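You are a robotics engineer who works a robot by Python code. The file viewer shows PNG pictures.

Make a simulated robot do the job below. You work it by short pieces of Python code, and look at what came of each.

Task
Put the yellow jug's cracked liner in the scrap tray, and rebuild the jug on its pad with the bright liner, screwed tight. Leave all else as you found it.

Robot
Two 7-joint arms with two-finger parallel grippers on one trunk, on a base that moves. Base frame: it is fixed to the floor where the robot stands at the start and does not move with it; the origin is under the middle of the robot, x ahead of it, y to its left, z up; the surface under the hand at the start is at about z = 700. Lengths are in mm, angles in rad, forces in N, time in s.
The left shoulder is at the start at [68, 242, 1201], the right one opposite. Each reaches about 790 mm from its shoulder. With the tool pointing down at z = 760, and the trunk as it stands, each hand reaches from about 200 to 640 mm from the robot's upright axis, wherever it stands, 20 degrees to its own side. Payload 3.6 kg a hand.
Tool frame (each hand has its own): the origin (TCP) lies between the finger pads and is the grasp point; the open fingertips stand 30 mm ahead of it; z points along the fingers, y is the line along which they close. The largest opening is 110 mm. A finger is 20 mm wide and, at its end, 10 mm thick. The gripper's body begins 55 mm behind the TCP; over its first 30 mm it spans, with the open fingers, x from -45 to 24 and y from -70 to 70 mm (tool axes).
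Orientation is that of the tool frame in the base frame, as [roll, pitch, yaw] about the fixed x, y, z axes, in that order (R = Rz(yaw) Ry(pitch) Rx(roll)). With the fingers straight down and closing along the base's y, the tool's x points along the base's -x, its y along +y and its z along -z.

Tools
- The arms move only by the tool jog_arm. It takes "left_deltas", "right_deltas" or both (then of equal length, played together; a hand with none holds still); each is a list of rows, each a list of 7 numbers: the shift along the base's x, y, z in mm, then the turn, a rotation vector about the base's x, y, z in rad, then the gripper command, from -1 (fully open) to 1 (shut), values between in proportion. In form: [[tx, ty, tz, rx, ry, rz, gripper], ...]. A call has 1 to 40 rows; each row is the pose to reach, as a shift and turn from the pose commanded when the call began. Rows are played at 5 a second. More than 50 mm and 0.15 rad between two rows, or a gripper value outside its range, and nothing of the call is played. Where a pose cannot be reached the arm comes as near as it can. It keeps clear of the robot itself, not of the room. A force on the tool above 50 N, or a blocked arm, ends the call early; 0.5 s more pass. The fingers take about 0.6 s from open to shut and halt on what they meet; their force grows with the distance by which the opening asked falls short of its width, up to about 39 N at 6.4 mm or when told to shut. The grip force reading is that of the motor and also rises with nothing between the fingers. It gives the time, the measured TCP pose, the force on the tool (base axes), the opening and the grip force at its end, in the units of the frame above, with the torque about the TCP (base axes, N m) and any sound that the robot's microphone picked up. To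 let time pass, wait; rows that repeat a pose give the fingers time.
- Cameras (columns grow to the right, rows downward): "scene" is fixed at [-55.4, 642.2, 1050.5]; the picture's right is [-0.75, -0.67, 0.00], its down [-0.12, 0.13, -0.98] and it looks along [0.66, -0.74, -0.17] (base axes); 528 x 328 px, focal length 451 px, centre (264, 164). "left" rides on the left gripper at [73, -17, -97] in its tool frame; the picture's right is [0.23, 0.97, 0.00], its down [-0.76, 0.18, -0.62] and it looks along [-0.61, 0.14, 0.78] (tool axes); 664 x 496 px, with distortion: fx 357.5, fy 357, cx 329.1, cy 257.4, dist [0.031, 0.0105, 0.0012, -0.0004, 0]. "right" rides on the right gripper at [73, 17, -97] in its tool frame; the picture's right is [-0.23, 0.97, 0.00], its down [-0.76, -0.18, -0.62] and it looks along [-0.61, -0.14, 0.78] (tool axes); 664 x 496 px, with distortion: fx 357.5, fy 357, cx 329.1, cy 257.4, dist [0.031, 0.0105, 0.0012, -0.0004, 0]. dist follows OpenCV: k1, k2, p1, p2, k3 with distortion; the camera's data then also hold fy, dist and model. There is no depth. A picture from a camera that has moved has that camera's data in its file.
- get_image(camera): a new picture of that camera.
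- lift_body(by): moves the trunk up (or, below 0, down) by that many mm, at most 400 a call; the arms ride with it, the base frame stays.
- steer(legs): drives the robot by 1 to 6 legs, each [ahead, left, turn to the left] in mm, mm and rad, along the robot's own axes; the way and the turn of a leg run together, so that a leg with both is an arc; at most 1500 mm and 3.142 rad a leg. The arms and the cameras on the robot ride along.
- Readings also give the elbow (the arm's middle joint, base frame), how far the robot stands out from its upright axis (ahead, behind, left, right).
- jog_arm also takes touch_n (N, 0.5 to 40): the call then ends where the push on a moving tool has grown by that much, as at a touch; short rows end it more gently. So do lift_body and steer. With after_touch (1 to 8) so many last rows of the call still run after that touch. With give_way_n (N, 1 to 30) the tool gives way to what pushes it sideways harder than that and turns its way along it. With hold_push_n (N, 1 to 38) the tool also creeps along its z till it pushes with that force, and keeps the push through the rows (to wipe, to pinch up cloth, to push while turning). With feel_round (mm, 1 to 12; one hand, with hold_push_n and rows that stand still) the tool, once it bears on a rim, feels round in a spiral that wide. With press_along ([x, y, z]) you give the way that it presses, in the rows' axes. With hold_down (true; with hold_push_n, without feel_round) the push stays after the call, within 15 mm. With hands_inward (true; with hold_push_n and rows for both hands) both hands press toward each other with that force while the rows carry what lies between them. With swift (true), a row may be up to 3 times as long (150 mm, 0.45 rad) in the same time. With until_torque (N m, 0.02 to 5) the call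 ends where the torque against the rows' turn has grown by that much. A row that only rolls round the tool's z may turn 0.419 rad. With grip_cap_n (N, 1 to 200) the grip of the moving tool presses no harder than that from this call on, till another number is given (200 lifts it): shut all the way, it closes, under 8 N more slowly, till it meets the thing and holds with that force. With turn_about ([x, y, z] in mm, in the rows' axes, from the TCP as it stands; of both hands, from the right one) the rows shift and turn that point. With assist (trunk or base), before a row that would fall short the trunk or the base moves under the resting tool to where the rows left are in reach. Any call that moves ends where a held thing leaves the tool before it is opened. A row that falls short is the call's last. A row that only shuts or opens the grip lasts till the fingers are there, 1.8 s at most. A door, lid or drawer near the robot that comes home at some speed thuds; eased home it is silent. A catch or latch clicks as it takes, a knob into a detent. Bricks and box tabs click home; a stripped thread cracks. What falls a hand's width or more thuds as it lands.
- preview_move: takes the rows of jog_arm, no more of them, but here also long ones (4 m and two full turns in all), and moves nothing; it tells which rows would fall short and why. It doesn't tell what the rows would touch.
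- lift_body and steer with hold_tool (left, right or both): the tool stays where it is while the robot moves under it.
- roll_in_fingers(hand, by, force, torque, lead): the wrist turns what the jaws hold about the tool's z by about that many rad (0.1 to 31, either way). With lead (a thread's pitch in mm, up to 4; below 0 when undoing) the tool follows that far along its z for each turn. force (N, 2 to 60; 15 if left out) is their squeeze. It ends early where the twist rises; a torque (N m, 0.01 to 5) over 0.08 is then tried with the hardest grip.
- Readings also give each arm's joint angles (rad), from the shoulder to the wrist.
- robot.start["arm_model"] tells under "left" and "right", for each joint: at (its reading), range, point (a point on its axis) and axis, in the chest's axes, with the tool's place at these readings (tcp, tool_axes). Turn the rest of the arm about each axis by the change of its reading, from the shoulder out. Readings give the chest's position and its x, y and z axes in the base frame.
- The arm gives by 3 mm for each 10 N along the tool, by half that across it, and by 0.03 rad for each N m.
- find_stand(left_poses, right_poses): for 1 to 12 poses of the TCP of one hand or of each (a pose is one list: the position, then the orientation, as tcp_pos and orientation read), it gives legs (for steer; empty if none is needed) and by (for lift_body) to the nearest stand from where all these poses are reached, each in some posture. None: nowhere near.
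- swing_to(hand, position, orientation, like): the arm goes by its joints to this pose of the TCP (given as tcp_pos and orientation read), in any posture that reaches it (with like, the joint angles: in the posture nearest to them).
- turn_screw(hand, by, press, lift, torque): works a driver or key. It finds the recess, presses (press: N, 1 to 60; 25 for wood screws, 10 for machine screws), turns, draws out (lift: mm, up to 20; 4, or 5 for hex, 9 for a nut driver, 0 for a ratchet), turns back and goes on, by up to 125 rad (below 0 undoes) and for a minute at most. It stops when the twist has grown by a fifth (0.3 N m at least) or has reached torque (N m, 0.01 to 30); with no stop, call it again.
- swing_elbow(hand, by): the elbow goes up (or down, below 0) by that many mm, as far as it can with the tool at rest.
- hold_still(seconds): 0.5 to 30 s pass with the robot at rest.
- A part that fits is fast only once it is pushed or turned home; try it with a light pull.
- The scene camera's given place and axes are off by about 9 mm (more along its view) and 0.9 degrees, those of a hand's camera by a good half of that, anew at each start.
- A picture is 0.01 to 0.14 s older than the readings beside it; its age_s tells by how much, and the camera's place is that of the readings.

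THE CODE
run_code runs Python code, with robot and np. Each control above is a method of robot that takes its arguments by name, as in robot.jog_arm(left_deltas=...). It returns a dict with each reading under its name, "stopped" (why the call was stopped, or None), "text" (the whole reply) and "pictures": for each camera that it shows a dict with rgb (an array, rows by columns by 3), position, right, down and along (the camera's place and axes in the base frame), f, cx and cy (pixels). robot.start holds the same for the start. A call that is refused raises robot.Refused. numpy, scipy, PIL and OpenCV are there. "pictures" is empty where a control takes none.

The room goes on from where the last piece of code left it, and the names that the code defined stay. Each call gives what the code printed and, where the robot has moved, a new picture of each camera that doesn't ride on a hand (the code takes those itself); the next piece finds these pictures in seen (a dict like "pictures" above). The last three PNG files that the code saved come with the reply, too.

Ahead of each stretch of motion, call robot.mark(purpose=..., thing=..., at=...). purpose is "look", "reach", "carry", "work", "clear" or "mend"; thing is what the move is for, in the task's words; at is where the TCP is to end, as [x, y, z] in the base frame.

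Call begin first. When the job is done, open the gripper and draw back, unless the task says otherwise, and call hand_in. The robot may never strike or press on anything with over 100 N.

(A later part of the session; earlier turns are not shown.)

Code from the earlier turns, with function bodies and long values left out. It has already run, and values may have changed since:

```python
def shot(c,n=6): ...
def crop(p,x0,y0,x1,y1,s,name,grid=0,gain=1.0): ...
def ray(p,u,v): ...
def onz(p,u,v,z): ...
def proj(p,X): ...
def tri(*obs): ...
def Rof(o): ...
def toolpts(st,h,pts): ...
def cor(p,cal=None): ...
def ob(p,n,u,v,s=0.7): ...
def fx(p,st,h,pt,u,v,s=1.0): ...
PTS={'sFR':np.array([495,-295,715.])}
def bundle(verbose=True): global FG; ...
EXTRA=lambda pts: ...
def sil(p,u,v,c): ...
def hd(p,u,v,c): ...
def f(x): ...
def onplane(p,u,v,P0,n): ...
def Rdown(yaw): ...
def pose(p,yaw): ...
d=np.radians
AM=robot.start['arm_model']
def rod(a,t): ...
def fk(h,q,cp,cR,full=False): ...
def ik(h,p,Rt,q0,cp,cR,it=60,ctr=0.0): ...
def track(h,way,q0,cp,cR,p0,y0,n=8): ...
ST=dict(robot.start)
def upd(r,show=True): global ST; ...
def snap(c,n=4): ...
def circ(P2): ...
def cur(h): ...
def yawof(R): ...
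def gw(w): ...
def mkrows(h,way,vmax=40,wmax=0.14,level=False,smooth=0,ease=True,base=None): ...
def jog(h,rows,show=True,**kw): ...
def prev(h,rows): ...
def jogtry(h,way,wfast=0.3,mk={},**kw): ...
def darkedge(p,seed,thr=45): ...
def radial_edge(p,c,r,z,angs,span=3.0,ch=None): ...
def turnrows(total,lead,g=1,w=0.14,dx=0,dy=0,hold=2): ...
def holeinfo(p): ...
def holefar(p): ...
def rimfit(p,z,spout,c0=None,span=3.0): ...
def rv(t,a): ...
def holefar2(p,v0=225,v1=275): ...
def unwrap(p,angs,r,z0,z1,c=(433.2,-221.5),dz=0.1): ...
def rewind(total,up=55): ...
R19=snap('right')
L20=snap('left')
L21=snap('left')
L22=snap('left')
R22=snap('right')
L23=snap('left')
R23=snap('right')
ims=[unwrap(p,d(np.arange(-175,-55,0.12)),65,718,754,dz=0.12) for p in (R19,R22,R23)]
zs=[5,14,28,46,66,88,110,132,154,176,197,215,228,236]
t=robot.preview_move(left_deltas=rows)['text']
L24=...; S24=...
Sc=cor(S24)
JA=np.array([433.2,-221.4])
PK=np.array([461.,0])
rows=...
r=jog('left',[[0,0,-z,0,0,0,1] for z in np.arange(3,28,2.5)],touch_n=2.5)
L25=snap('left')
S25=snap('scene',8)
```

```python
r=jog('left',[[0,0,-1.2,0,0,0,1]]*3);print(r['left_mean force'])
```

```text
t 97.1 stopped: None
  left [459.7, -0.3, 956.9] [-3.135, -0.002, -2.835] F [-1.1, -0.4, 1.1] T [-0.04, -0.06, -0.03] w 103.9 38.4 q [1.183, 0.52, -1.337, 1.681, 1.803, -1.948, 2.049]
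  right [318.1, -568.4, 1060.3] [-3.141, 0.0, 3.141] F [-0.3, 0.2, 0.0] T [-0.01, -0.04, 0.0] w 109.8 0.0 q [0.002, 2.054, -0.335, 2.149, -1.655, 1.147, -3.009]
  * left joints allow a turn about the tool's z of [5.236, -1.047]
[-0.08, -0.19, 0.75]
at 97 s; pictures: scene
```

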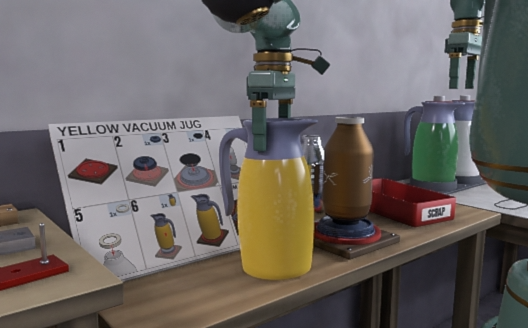

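```python
PARK=dict(ST);LP=snap('left')
robot.mark(purpose='clear',thing='yellow jug shell',at=[460,0,1012])
r=jog('left',[[0,0,0,0,0,0,-1]]+[[0,0,z,0,0,0,-1] for z in (3,9,17,27,38,50,58)])
LP2=snap('left')
robot.mark(purpose='reach',thing='white ring on the cracked liner',at=[433,-221,982])
rows=mkrows('left',[([452,-60,1030],0,gw(100)),([*JA,1026],0,gw(78))],vmax=40,smooth=0.8,level=True)
r=jog('left',rows)
L26=snap('left');S26=snap('scene',8)
crop(L26,0,0,664,496,2,'a.png',40);crop(LP2,0,0,664,496,2,'b.png',40)
```

```text
t 99.9 stopped: None
  left [459.4, -0.4, 1013.0] [3.139, -0.004, -2.833] F [0.2, -1.1, 0.1] T [0.03, -0.03, 0.0] w 109.8 0.0 q [1.326, 0.539, -1.36, 1.74, 1.986, -2.037, 2.15]
  right [318.1, -568.3, 1060.3] [-3.141, -0.002, 3.141] F [-0.7, 0.5, 0.2] T [0.01, -0.01, 0.01] w 109.8 0.1 q [0.002, 2.054, -0.335, 2.149, -1.655, 1.147, -3.009]
  * left joints allow a turn about the tool's z of [5.411, -0.873]
t 102.3 stopped: None
  left [433.4, -220.2, 1026.5] [-3.139, -0.003, -2.832] F [-0.5, -0.6, 0.4] T [0.02, -0.03, -0.03] w 77.6 0.0 q [1.407, -0.099, -1.442, 1.299, 1.967, -2.018, 2.353]
  right [318.1, -568.7, 1060.2] [-3.141, 0.0, 3.141] F [-0.1, 0.2, 0.9] T [-0.04, 0.0, 0.01] w 109.8 0.0 q [0.0, 2.053, -0.335, 2.149, -1.655, 1.147, -3.009]
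  * left joints allow a turn about the tool's z of [5.585, -0.698]
at 102 s; pictures: scene, a.png, b.png
```

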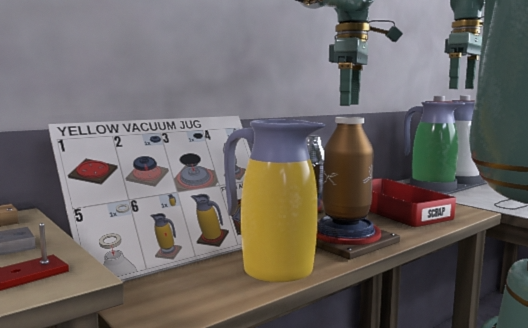

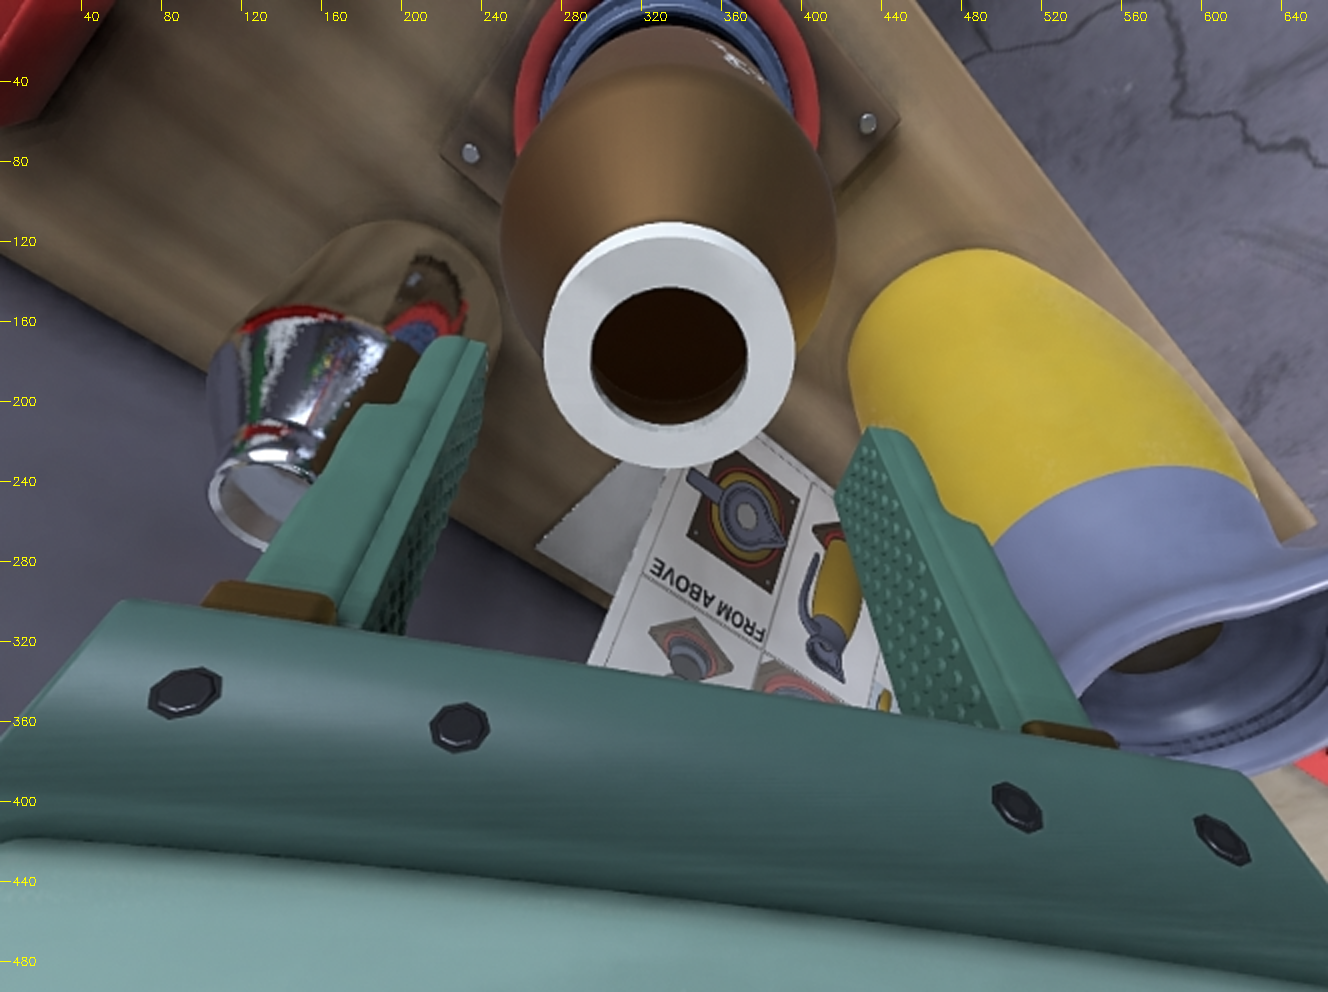

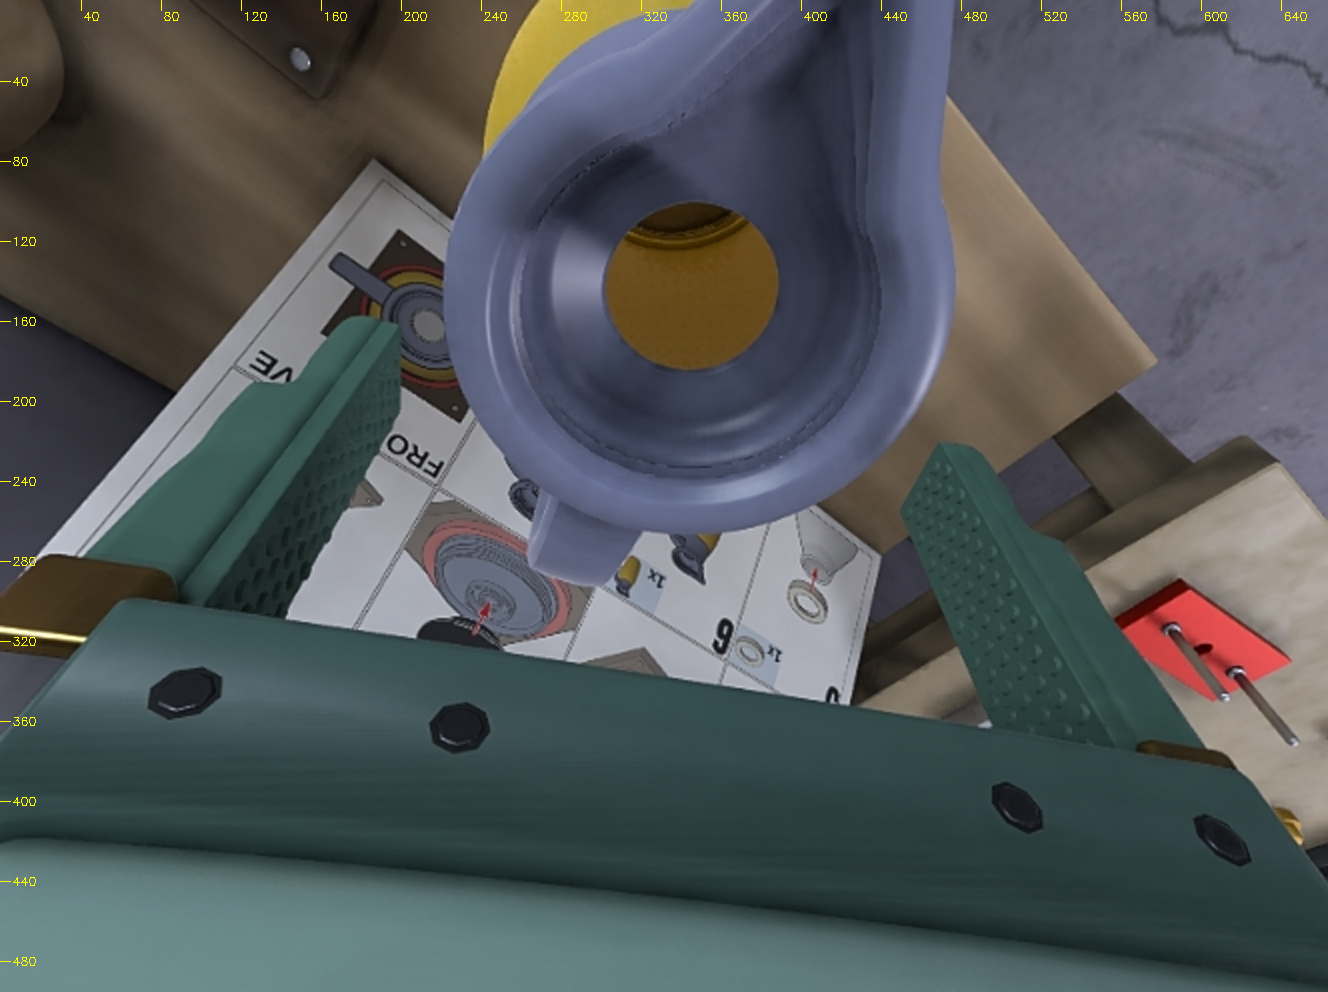

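```python
a=np.concatenate([p['rgb'][105:290,205:335] for p in (S25,S26)],1);crop(a,0,0,260,185,5,'a.png')
o=rimfit(LP2,970.5,-2.835-d(8),[450,-3],span=4)
for z in (966,968,970,972):
    e=radial_edge(L26,JA,29,z,d(np.arange(-70,110,6.)),2.5);e2=radial_edge(L26,JA,18.2,z,d(np.arange(100,300,6.)),2.5);e3=radial_edge(L26,JA,29,z,d(np.arange(0,360,6.)),2.5)
    print(z,circ(e),circ(e2))
ob(L26,'sFR',234.8,76.3);ob(L26,'sNL',433.7,61.3)
print(proj(cor(L26),[PTS['sFR'],PTS['sNL']]))
```

```text
rim [446.7  -2.3] 52.7 0.12 24 offset base [-12.7  -1.9] tool [12.7  2. ]
966 (array([ 433.3, -221.4]), np.float64(30.6), 0.38) (array([ 435.2, -220.9]), np.float64(18.9), 0.14)
968 (array([ 434.6, -221.2]), np.float64(29.9), 0.09) (array([ 434.4, -221.3]), np.float64(18.7), 0.17)
970 (array([ 433.8, -221.8]), np.float64(29.5), 0.09) (array([ 433.5, -222. ]), np.float64(18.3), 0.18)
972 (array([ 432.9, -222.3]), np.float64(29.1), 0.1) (array([ 432.6, -222.5]), np.float64(18.1), 0.23)
[[234.33592764  75.71529096]
 [434.58485289  60.15872319]]
at 102 s; pictures: a.png
```

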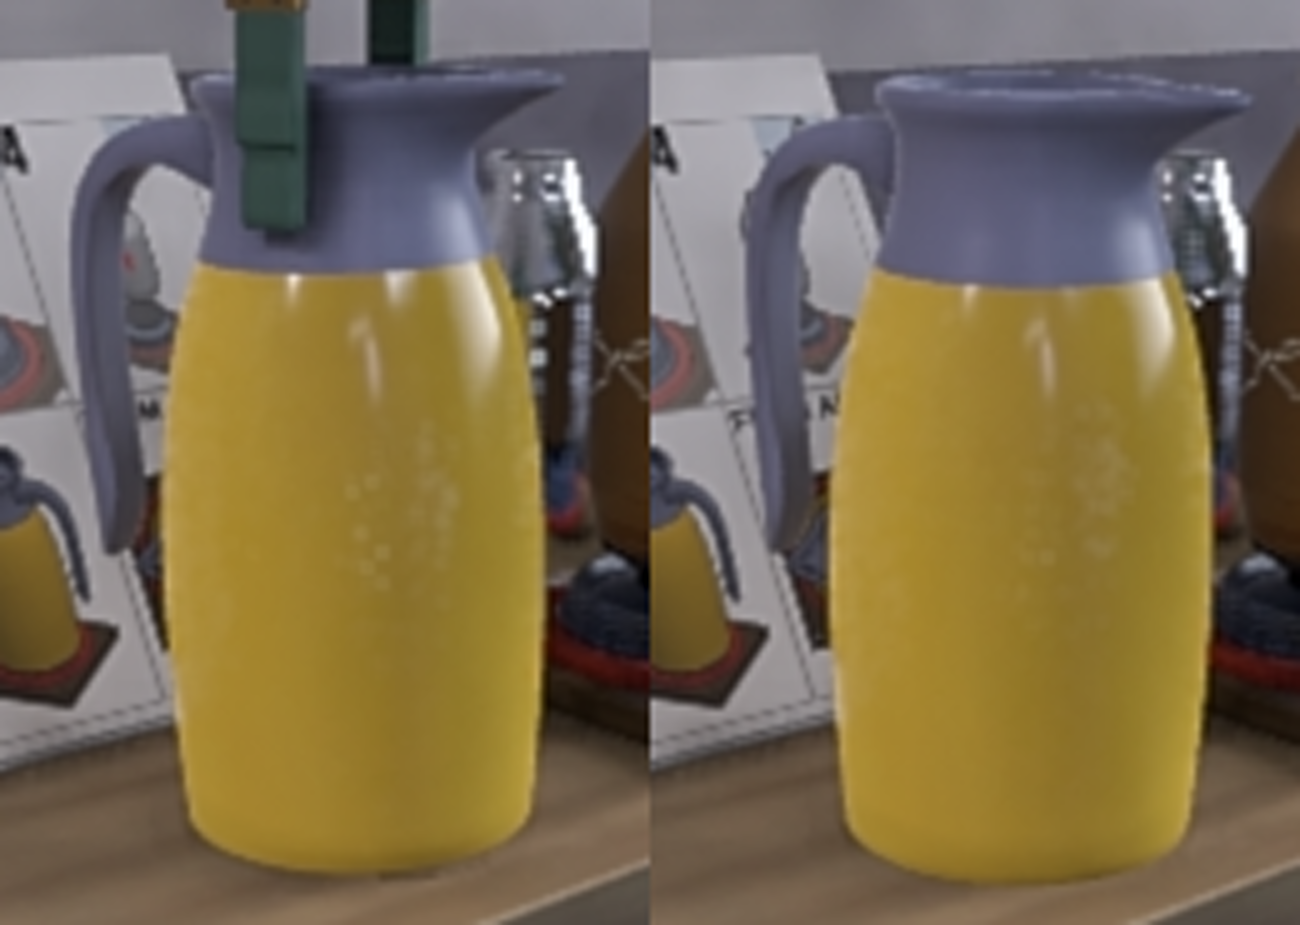

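```python
def ybtop(p):
    a=p['rgb'][:,330:346].astype(float).mean(1);y=a[:,0]-a[:,2];i=np.argmax(y[20:]<(y[30:45].mean()+y[75:85].mean())/2)+20
    th=(y[30:45].mean()+y[75:85].mean())/2;return round(i-1+(y[i-1]-th)/(y[i-1]-y[i]),2)
def holerange(p):
    a=p['rgb'][:,330:346].astype(float).mean(1);g=np.abs(np.diff(a,axis=0)).sum(1);return 170+np.argmax(g[170:200]),262+np.argmax(g[262:290])
for n,p in (('20',L20),('21',L21),('22',L22),('23',L23),('24',L24),('25',L25),('P',LP)): print(n,ybtop(p),holerange(p))
a=np.concatenate([p['rgb'][0:360,150:550] for p in (L24,L25,LP)],1);crop(a,0,0,1200,360,1.3,'a.png')
```

```text
20 57.42 (np.int64(187), np.int64(275))
21 59.06 (np.int64(187), np.int64(276))
22 58.48 (np.int64(187), np.int64(275))
23 58.42 (np.int64(187), np.int64(275))
24 58.33 (np.int64(186), np.int64(275))
25 50.73 (np.int64(184), np.int64(269))
P 50.74 (np.int64(184), np.int64(269))
at 102 s; pictures: a.png
```

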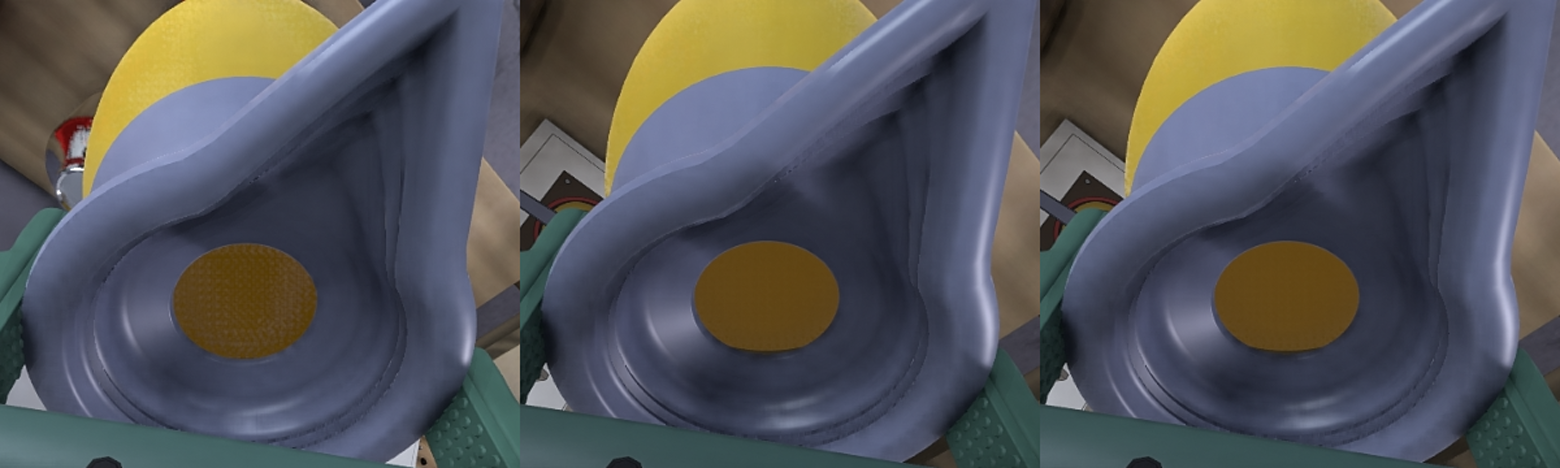

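```python
g=gw(78)
rows=[[-0.2,-1.9,z,0,0,0,g] for z in (-8,-22,-36,-43.5)]
r=jog('left',rows)
r=jog('left',[[0,0,0,0,0,0,1]]*4,grip_cap_n=14);print(r.get('left_mean force'))
RING=dict(ST);L27=snap('left')
robot.mark(purpose='carry',thing='white ring',at=[440,-70,1050])
r=jog('left',[[0,0,z,0,0,0,1] for z in (1.5,3.5,5.5,5.5,5.5)]);print(r.get('left_mean force'))
L28=snap('left');S28=snap('scene',8)
a=np.concatenate([p['rgb'][0:360,150:550] for p in (L27,L28)],1);crop(a,0,0,800,360,2,'a.png')
a=np.concatenate([p['rgb'][95:250,305:395] for p in (S26,S28)],1);crop(a,0,0,180,155,6,'b.png')
```

```text
t 103.4 stopped: None
  left [433.3, -223.0, 983.0] [-3.141, -0.001, -2.831] F [0.4, 0.1, -0.4] T [0.0, 0.0, -0.02] w 77.6 0.1 q [1.323, -0.115, -1.468, 1.243, 1.848, -1.941, 2.278]
  right [318.1, -568.4, 1060.3] [-3.141, -0.002, 3.141] F [0.0, 0.2, -0.1] T [-0.02, 0.01, 0.01] w 109.8 0.0 q [0.0, 2.053, -0.335, 2.149, -1.655, 1.147, -3.009]
  * left joints allow a turn about the tool's z of [5.236, -0.698]
t 105.9 stopped: None
  left [433.0, -222.7, 983.3] [-3.133, -0.001, -2.833] F [0.1, -0.5, 2.1] T [0.03, 0.08, 0.01] w 58.7 11.7 q [1.321, -0.112, -1.468, 1.25, 1.845, -1.937, 2.279]
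  right [318.0, -568.5, 1060.3] [-3.141, 0.0, 3.141] F [-0.1, 0.6, -0.2] T [0.01, -0.05, 0.01] w 109.8 0.0 q [0.0, 2.053, -0.335, 2.149, -1.655, 1.147, -3.009]
  * left joints allow a turn about the tool's z of [5.236, -0.698]
[0.05, 0.01, 0.66]
t 107.0 stopped: None
  left [434.8, -223.3, 989.0] [-3.132, -0.001, -2.833] F [0.0, 0.3, -0.1] T [-0.01, 0.0, 0.01] w 58.7 11.5 q [1.332, -0.113, -1.464, 1.253, 1.857, -1.944, 2.286]
  right [318.1, -568.4, 1060.3] [-3.141, -0.002, 3.141] F [0.3, 0.0, -0.5] T [0.0, -0.04, -0.01] w 109.8 0.0 q [0.0, 2.053, -0.335, 2.149, -1.655, 1.147, -3.009]
  * left joints allow a turn about the tool's z of [5.236, -0.698]
[-0.19, 0.46, -0.35]
at 107 s; pictures: scene, a.png, b.png
```

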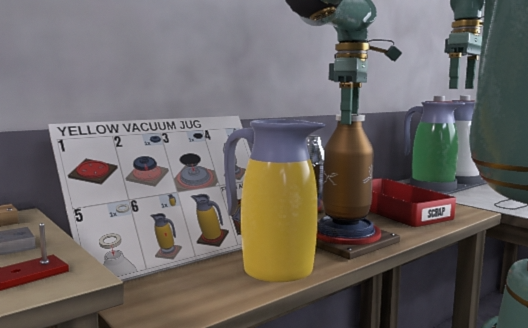

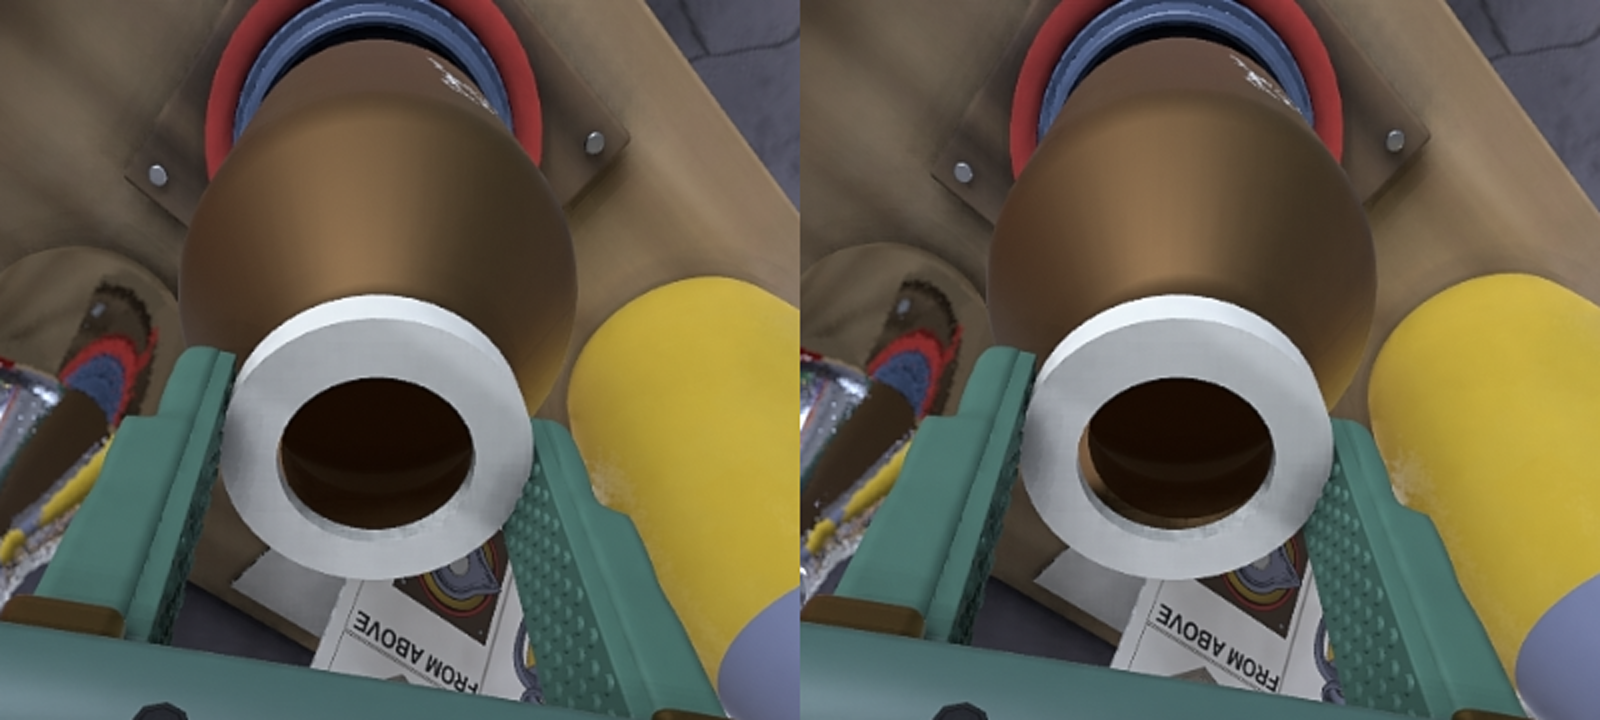

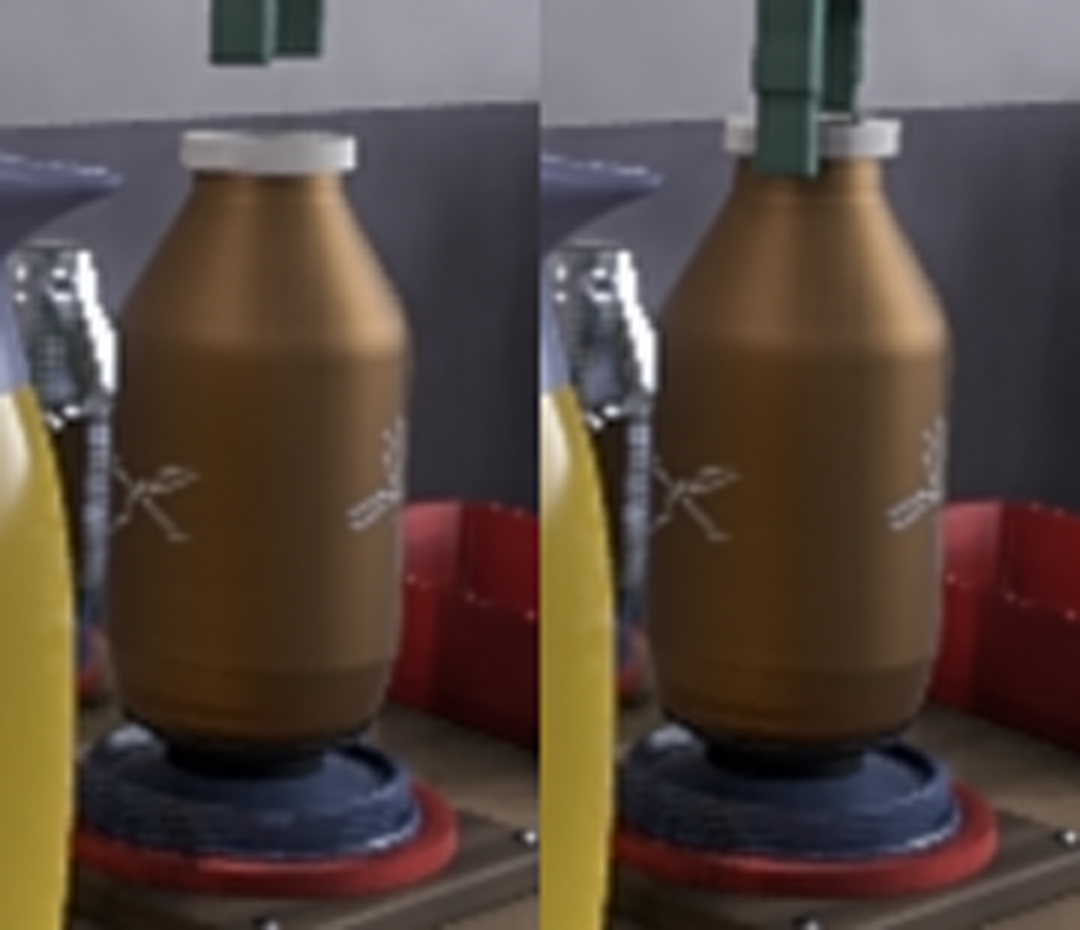

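```python
p,_=cur('left')
rows=[[-0.7,0.5,z,0,0,0,1] for z in (4,11)]+mkrows('left',[(p+[0,3,42],0,None),([445,-110,1048],0,None),([452,-10,1048],0,None)],vmax=36,smooth=0.8)[1:]
print(np.round(rows,1)[:,:3])
r=jog('left',rows)
S29=snap('scene',8)
cp=np.array(ST['chest position']);cR=np.array(ST['chest axes']).T
lo,hi=np.array(AM['right']['range']).T
def family(p,yaw):
    out=[]
    for q3 in np.arange(-2.2,-0.7,0.2):
        q,ep,er=ik('right',np.array(p,float),Rdown(d(yaw)),[1.3-0.7*(q3+1.2),0.45,q3,1.7,-2.4,2.0,-2.2],cp,cR)
        if ep<0.5: out.append(q)
    return out
for p,y in (([425,-270,1060],150),([433,-222,980],150),([452,-522,925],150),([583,-301,925],150)):
    print(p,y)
    for q in family(p,y): print('   ',q.round(2),round(np.minimum(q-lo,hi-q).min(),2),fk('right',q,cp,cR,True)[2][3].round())
```

```text
[[ -0.7   0.5   4. ]
 [ -0.7   0.5  11. ]
 [  0.7  10.3  35.3]
 [  3.1  36.5  47.2]
 [  6.2  70.   52.3]
 [  9.2 103.6  56.9]
 [ 11.9 137.3  58.9]
 [ 14.3 171.2  59. ]
 [ 16.2 199.   59. ]
 [ 17.2 213.3  59. ]]
t 109.5 stopped: None
  left [449.8, -7.9, 1047.4] [-3.136, -0.001, -2.833] F [-0.6, 0.2, 0.1] T [-0.01, 0.01, -0.01] w 58.7 11.4 q [1.398, 0.539, -1.36, 1.801, 2.084, -2.086, 2.246]
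  right [318.2, -568.4, 1060.3] [-3.141, -0.002, 3.141] F [0.6, -0.6, -0.4] T [0.01, -0.01, 0.02] w 109.8 0.0 q [0.003, 2.054, -0.337, 2.149, -1.653, 1.147, -3.011]
  * left joints allow a turn about the tool's z of [5.585, -1.396]
[425, -270, 1060] 150
    [ 1.7   0.66 -1.71  1.94 -2.11  1.76 -1.89] 0.58 [ 313. -535. 1282.]
    [ 1.63  0.66 -1.62  1.94 -2.19  1.83 -1.92] 0.58 [ 313. -536. 1267.]
    [ 1.57  0.67 -1.54  1.94 -2.26  1.92 -1.97] 0.58 [ 312. -536. 1251.]
    [ 1.5   0.66 -1.46  1.94 -2.34  2.   -2.01] 0.53 [ 311. -536. 1236.]
    [ 1.44  0.65 -1.38  1.94 -2.41  2.08 -2.06] 0.45 [ 309. -534. 1222.]
    [ 1.38  0.64 -1.31  1.94 -2.49  2.15 -2.12] 0.37 [ 308. -531. 1208.]
    [ 1.33  0.63 -1.25  1.94 -2.56  2.22 -2.17] 0.3 [ 306. -529. 1197.]
    [ 1.29  0.62 -1.2   1.94 -2.63  2.29 -2.22] 0.23 [ 305. -526. 1186.]
[433, -222, 980] 150
    [ 1.51  0.49 -1.73  1.78 -2.24  1.66 -1.8 ] 0.62 [ 335. -488. 1228.]
    [ 1.46  0.49 -1.65  1.78 -2.31  1.73 -1.84] 0.55 [ 332. -489. 1215.]
    [ 1.4   0.5  -1.58  1.78 -2.38  1.8  -1.88] 0.48 [ 328. -490. 1201.]
    [ 1.34  0.5  -1.51  1.78 -2.45  1.87 -1.93] 0.41 [ 324. -490. 1187.]
    [ 1.29  0.49 -1.44  1.78 -2.52  1.94 -1.98] 0.34 [ 320. -489. 1174.]
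    [ 1.23  0.48 -1.37  1.78 -2.6   2.01 -2.04] 0.26 [ 316. -487. 1161.]
    [ 1.18  0.47 -1.31  1.78 -2.67  2.08 -2.09] 0.19 [ 312. -484. 1149.]
    [ 1.14  0.46 -1.26  1.78 -2.74  2.14 -2.14] 0.12 [ 308. -481. 1138.]
[452, -522, 925] 150
    [ 1.56  1.08 -1.96  1.6  -2.    1.3  -2.44] 0.56 [ 218. -629. 1247.]
    [ 1.47  1.1  -1.83  1.6  -2.06  1.36 -2.46] 0.54 [ 212. -631. 1235.]
    [ 1.36  1.11 -1.68  1.6  -2.13  1.43 -2.5 ] 0.51 [ 207. -632. 1222.]
    [ 1.24  1.11 -1.52  1.6  -2.2   1.5  -2.53] 0.47 [ 201. -633. 1209.]
    [ 1.13  1.1  -1.36  1.6  -2.28  1.57 -2.57] 0.43 [ 196. -632. 1195.]
    [ 1.01  1.09 -1.21  1.6  -2.36  1.64 -2.62] 0.38 [ 191. -630. 1180.]
    [ 0.91  1.06 -1.06  1.6  -2.44  1.71 -2.67] 0.33 [ 187. -627. 1167.]
    [ 0.83  1.04 -0.94  1.6  -2.51  1.78 -2.72] 0.29 [ 183. -623. 1154.]
[583, -301, 925] 150
    [ 1.44  0.33 -1.73  0.95 -2.04  1.5  -2.42] 0.59 [ 346. -441. 1203.]
    [ 1.4   0.34 -1.66  0.95 -2.12  1.54 -2.43] 0.57 [ 343. -442. 1196.]
    [ 1.37  0.34 -1.58  0.95 -2.21  1.59 -2.46] 0.54 [ 341. -442. 1188.]
    [ 1.33  0.34 -1.49  0.95 -2.29  1.64 -2.49] 0.52 [ 338. -442. 1179.]
    [ 1.29  0.33 -1.41  0.95 -2.39  1.69 -2.52] 0.48 [ 336. -441. 1170.]
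    [ 1.25  0.32 -1.32  0.95 -2.48  1.74 -2.55] 0.39 [ 333. -439. 1162.]
    [ 1.22  0.31 -1.24  0.95 -2.56  1.78 -2.59] 0.3 [ 331. -437. 1154.]
    [ 1.19  0.3  -1.17  0.95 -2.64  1.82 -2.62] 0.22 [ 328. -435. 1147.]
at 109 s; pictures: scene
```

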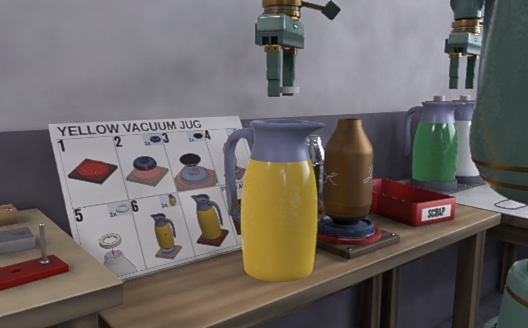

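```python
q0=np.array(ST['right_joint angles'])
tgt=np.array([425,-272,1062.])
qT,ep,er=ik('right',tgt,Rdown(d(150)),[1.5,0.66,-1.46,1.94,-2.34,2.0,-2.01],cp,cR);print(qT.round(2),ep)
for s in np.linspace(0,1,11):
    p,Rt,P_,A=fk('right',q0+(qT-q0)*s,cp,cR,True)
    f=[p+Rt@np.array([0,y,30]) for y in (-60,60)]
    print(p.round(),Rt[:,2].round(2),'tips',np.round(f).tolist(),'elbow',P_[3].round())
```

```text
[ 1.5   0.67 -1.46  1.94 -2.33  2.   -2.02] 0.010445543756975621
[ 318. -569. 1061.] [-0.  0. -1.] tips [[318.0, -629.0, 1031.0], [318.0, -509.0, 1031.0]] elbow [  87. -647. 1407.]
[ 314. -569. 1047.] [ 0.01  0.07 -1.  ] tips [[304.0, -626.0, 1013.0], [324.0, -508.0, 1021.0]] elbow [  69. -664. 1368.]
[ 316. -557. 1029.] [ 0.01  0.15 -0.99] tips [[298.0, -609.0, 991.0], [334.0, -496.0, 1008.0]] elbow [  62. -675. 1326.]
[ 324. -533. 1013.] [-0.    0.22 -0.98] tips [[301.0, -580.0, 972.0], [348.0, -473.0, 996.0]] elbow [  69. -679. 1284.]
[ 338. -501. 1001.] [-0.02  0.27 -0.96] tips [[310.0, -544.0, 958.0], [365.0, -441.0, 986.0]] elbow [  88. -676. 1246.]
[ 355. -462.  996.] [-0.05  0.31 -0.95] tips [[324.0, -503.0, 953.0], [383.0, -403.0, 982.0]] elbow [ 118. -667. 1216.]
[ 373. -421.  998.] [-0.07  0.31 -0.95] tips [[340.0, -461.0, 956.0], [401.0, -362.0, 983.0]] elbow [ 155. -651. 1196.]
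[ 389. -379. 1007.] [-0.09  0.28 -0.96] tips [[356.0, -420.0, 966.0], [417.0, -320.0, 990.0]] elbow [ 196. -630. 1188.]
[ 404. -339. 1021.] [-0.09  0.22 -0.97] tips [[371.0, -383.0, 984.0], [431.0, -281.0, 1001.0]] elbow [ 238. -603. 1193.]
[ 415. -303. 1040.] [-0.06  0.12 -0.99] tips [[384.0, -351.0, 1006.0], [443.0, -247.0, 1015.0]] elbow [ 277. -572. 1210.]
[ 425. -272. 1062.] [ 0.  0. -1.] tips [[395.0, -324.0, 1032.0], [455.0, -220.0, 1032.0]] elbow [ 310. -537. 1237.]
at 109 s; pictures: none, as the robot has not moved
```

```python
robot.mark(purpose='reach',thing='cracked liner',at=[433,-222,977])
try:
    r=upd(robot.swing_to(hand='right',position=[425,-272,1062],orientation=[np.pi,0,float(d(150))],like=[float(v) for v in qT]))
    R30=snap('right',6);S30=snap('scene',8)
    crop(R30,0,0,664,496,2,'a.png',40)
except robot.Refused as e: print(e)
```

```text
t 112.5 stopped: None
  left [449.8, -8.1, 1047.4] [-3.138, -0.001, -2.833] F [0.3, 0.4, -0.2] T [0.0, 0.03, -0.01] w 58.7 11.6 q [1.395, 0.538, -1.356, 1.799, 2.086, -2.091, 2.248]
  right [426.0, -271.5, 1060.8] [-3.141, 0.0, 2.613] F [-0.7, 0.0, -0.4] T [-0.05, -0.01, -0.01] w 109.8 0.0 q [1.522, 0.67, -1.48, 1.939, -2.313, 1.976, -2.002]
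at 113 s; pictures: scene, a.png
```

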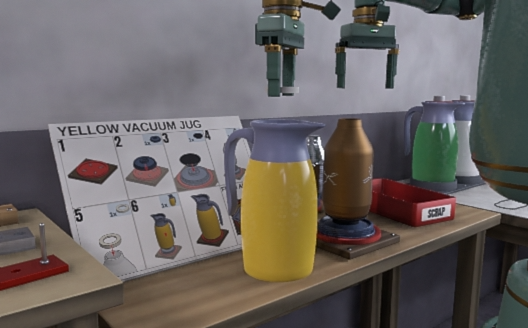

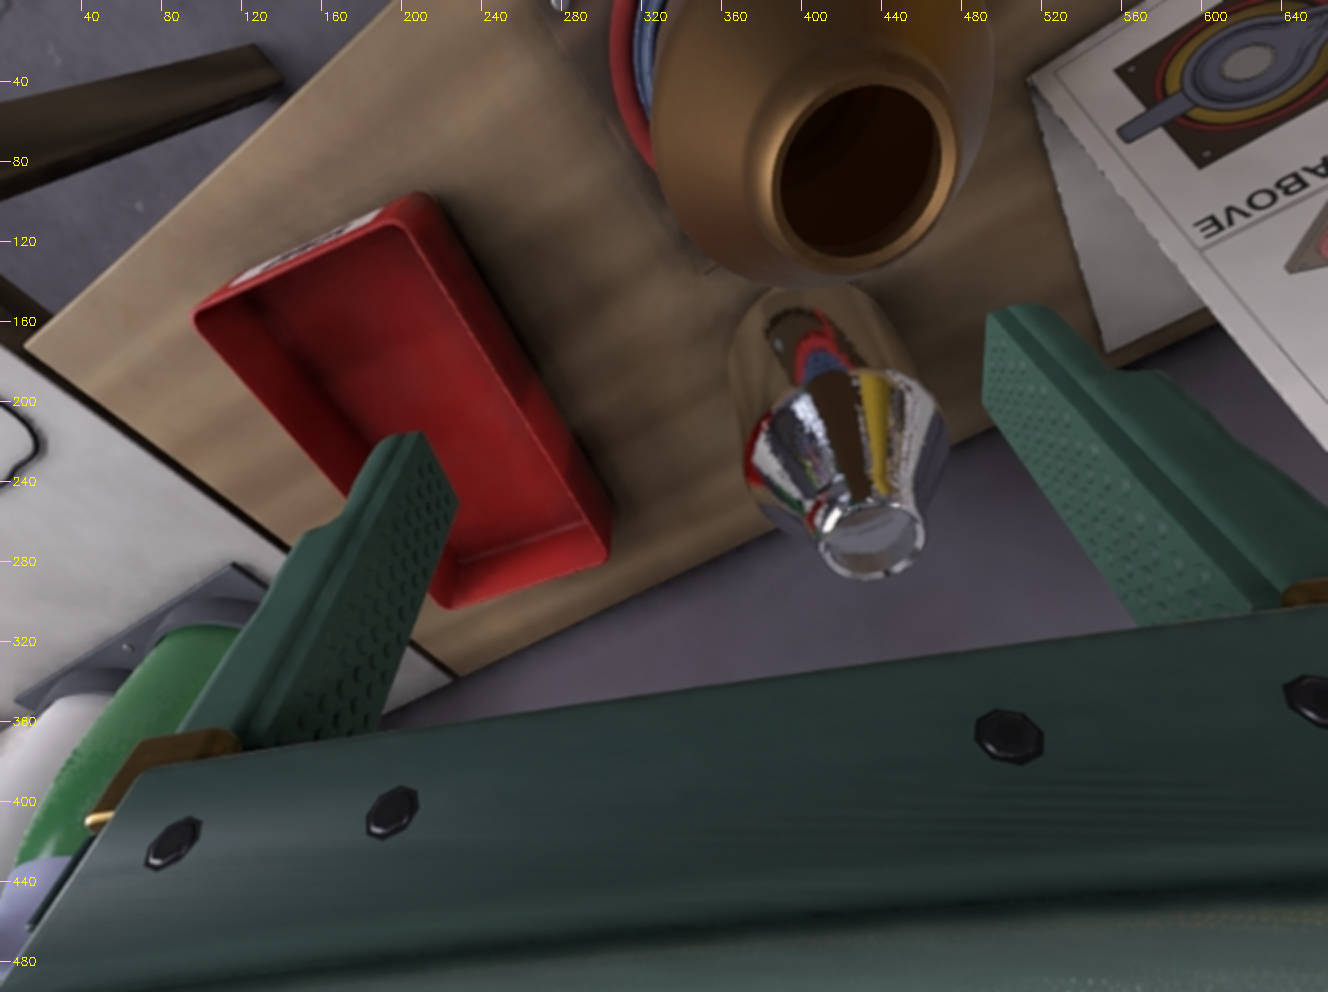

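```python
r=jog('right',mkrows('right',[([433.2,-222,1018],0,gw(72))],vmax=30,level=True))
R31=snap('right',6);S31=snap('scene',8)
ob(R30,'c0',513.5,38,1.0);ob(R30,'tr1',291.5,261.5,1.5)
crop(R31,0,0,664,496,2,'a.png',40);crop(S31,290,85,390,175,10,'b.png',10)
def mouthfit(p,c,z,r0=21.3,span=2.0,a0=0,a1=360):
    for it in range(2):
        e=radial_edge(p,c,r0,z,d(np.arange(a0,a1,6.)),span if it==0 else 1.2)
        for i in range(3):
            c,r_,s_=circ(e);k=np.abs(np.linalg.norm(e[:,:2]-c,axis=1)-r_)<max(1.7*s_,0.2);e=e[k]
        c,r_,s_=circ(e);r0=r_
    return c,r_,s_,len(e)
for z in (964,967,970):
    print(z,mouthfit(R30,[433,-222],z,21),mouthfit(R31,[433,-222],z,21))
```

```text
t 113.8 stopped: None
  left [449.9, -8.1, 1047.5] [-3.138, -0.001, -2.833] F [0.0, 0.1, 0.3] T [-0.06, 0.03, -0.03] w 58.7 11.4 q [1.395, 0.538, -1.356, 1.799, 2.086, -2.091, 2.248]
  right [433.2, -222.9, 1020.2] [-3.139, -0.004, 2.619] F [0.0, -0.3, -0.6] T [0.02, 0.02, -0.02] w 72.0 0.1 q [1.45, 0.506, -1.522, 1.817, -2.365, 1.909, -1.929]
  * right joints allow a turn about the tool's z of [5.236, -1.222]
964 (array([ 432.9, -222.6]), np.float64(20.4), 0.13, 31) (array([ 432.6, -223. ]), np.float64(20.4), 0.13, 31)
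967 (array([ 432.2, -220.6]), np.float64(20.9), 0.2, 25) (array([ 433.9, -223.2]), np.float64(21.1), 0.18, 33)
970 (array([ 432.6, -222.4]), np.float64(21.4), 0.06, 46) (array([ 432.8, -222.2]), np.float64(20.6), 0.17, 32)
at 114 s; pictures: scene, a.png, b.png
```

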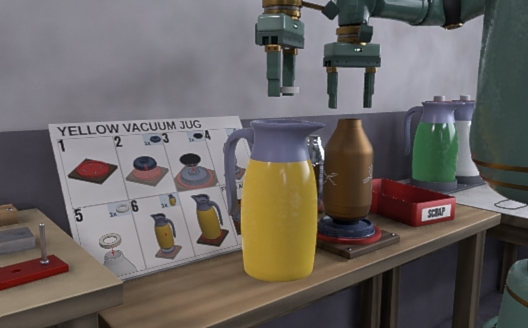

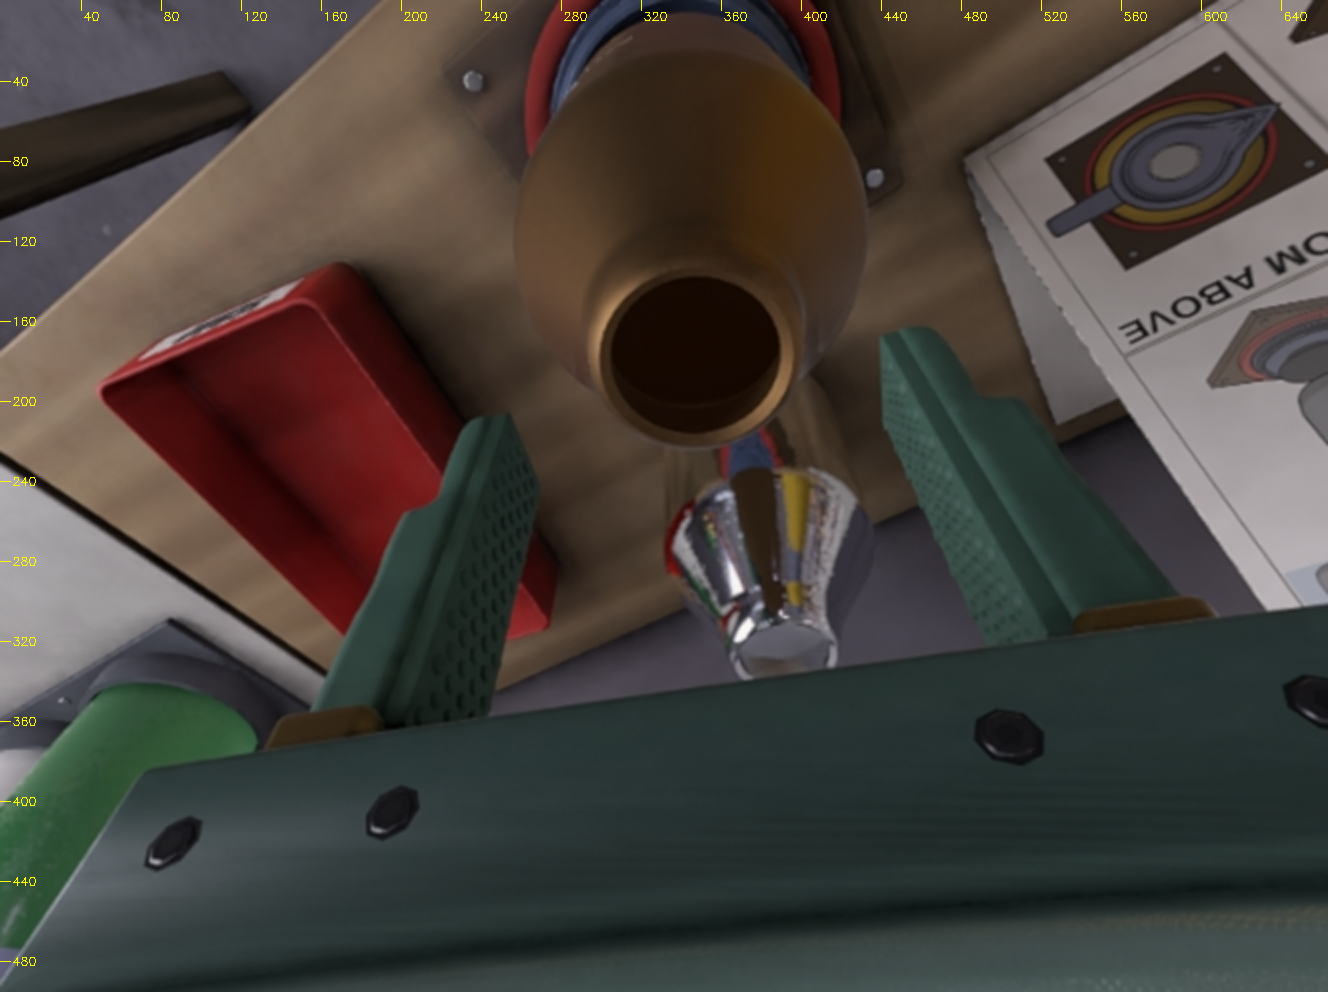

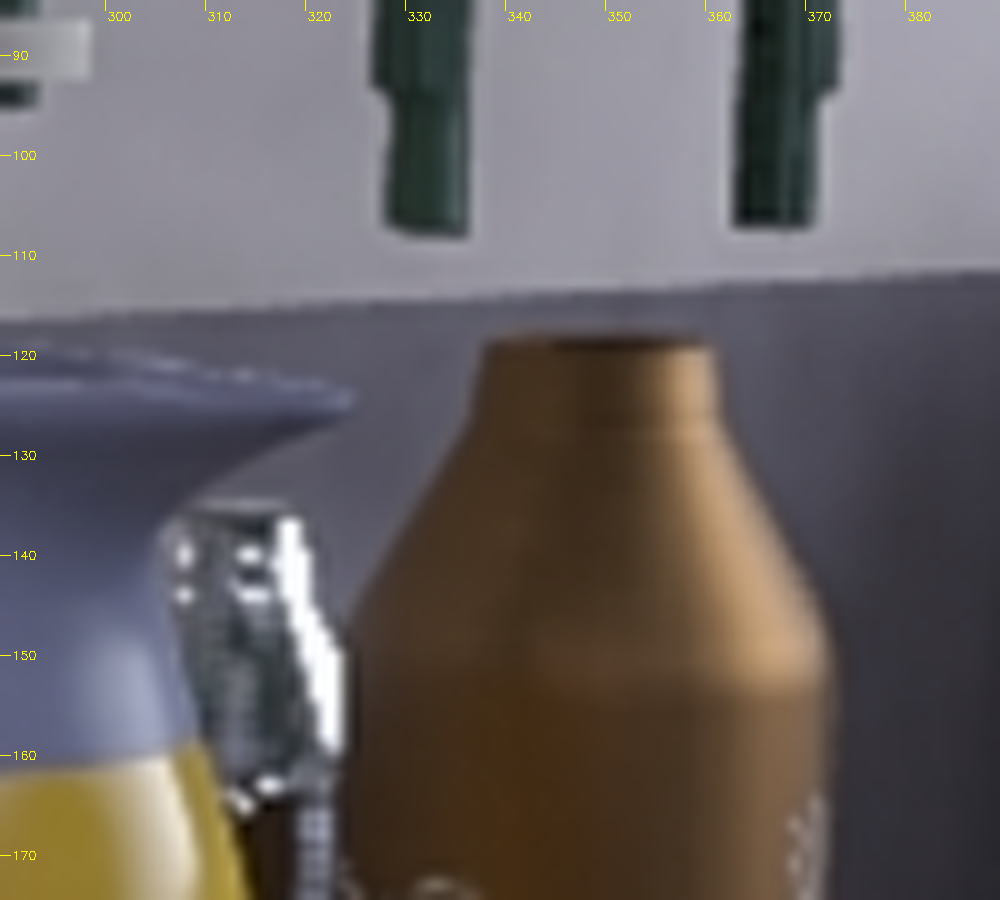

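```python
ob(R31,'sNR',236.2,40.5);ob(R31,'sFL',437.3,88.5);ob(R31,'c0',481.5,79,1.0)
g=gw(72)
r=jog('right',[[-0.4,0.4,z,0,0,0,g] for z in (-8,-21,-33,-38.5)])
R32=snap('right',6)
r=jog('right',[[0,0,0,0,0,0,1]]*3,grip_cap_n=26);print(r.get('right_mean force'))
OLD=dict(ST);R33=snap('right',6);S33=snap('scene',8)
robot.mark(purpose='carry',thing='cracked liner',at=[452,-522,935])
r=jog('right',[[0,0,z,0,0,0,1] for z in (2,6,13,22,30,33,33)]);print(r.get('right_mean force'))
R34=snap('right',6);S34=snap('scene',8)
a=np.concatenate([p['rgb'][0:360,150:550] for p in (R33,R34)],1);crop(a,0,0,800,360,2,'a.png')
a=np.concatenate([p['rgb'][85:250,305:395] for p in (S31,S33,S34)],1);crop(a,0,0,270,165,6,'b.png',gain=1.3)
```

```text
t 115.2 stopped: None
  left [449.9, -7.9, 1047.4] [-3.139, 0.001, -2.831] F [0.4, -0.2, -0.4] T [-0.01, 0.01, 0.01] w 58.7 11.0 q [1.395, 0.538, -1.356, 1.799, 2.086, -2.091, 2.248]
  right [431.2, -222.7, 979.7] [-3.14, -0.004, 2.619] F [0.5, -0.6, -0.2] T [-0.03, -0.01, 0.0] w 72.0 0.0 q [1.377, 0.501, -1.553, 1.784, -2.403, 1.829, -1.908]
  * right joints allow a turn about the tool's z of [5.236, -1.222]
t 116.8 stopped: None
  left [449.8, -7.9, 1047.4] [-3.139, 0.001, -2.831] F [-0.1, -0.7, 0.9] T [0.0, 0.05, 0.03] w 58.7 11.9 q [1.395, 0.538, -1.356, 1.799, 2.084, -2.091, 2.248]
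  right [432.3, -223.4, 980.8] [-3.141, -0.003, 2.621] F [-0.1, 0.9, 1.8] T [0.05, -0.03, 0.01] w 53.6 22.7 q [1.379, 0.504, -1.552, 1.787, -2.402, 1.827, -1.908]
  * right joints allow a turn about the tool's z of [5.236, -1.222]
[-0.05, 0.3, 0.79]
t 118.5 stopped: None
  left [450.0, -8.0, 1047.3] [-3.139, 0.001, -2.831] F [0.3, 0.5, 0.9] T [0.01, -0.01, 0.01] w 58.7 11.4 q [1.395, 0.538, -1.356, 1.799, 2.086, -2.091, 2.248]
  right [432.6, -222.5, 1014.2] [-3.139, -0.003, 2.621] F [-0.6, 0.3, -2.2] T [-0.03, -0.04, -0.02] w 53.8 21.5 q [1.449, 0.508, -1.538, 1.817, -2.356, 1.883, -1.915]
  * right joints allow a turn about the tool's z of [5.236, -1.222]
None
at 119 s; pictures: scene, a.png, b.png
```

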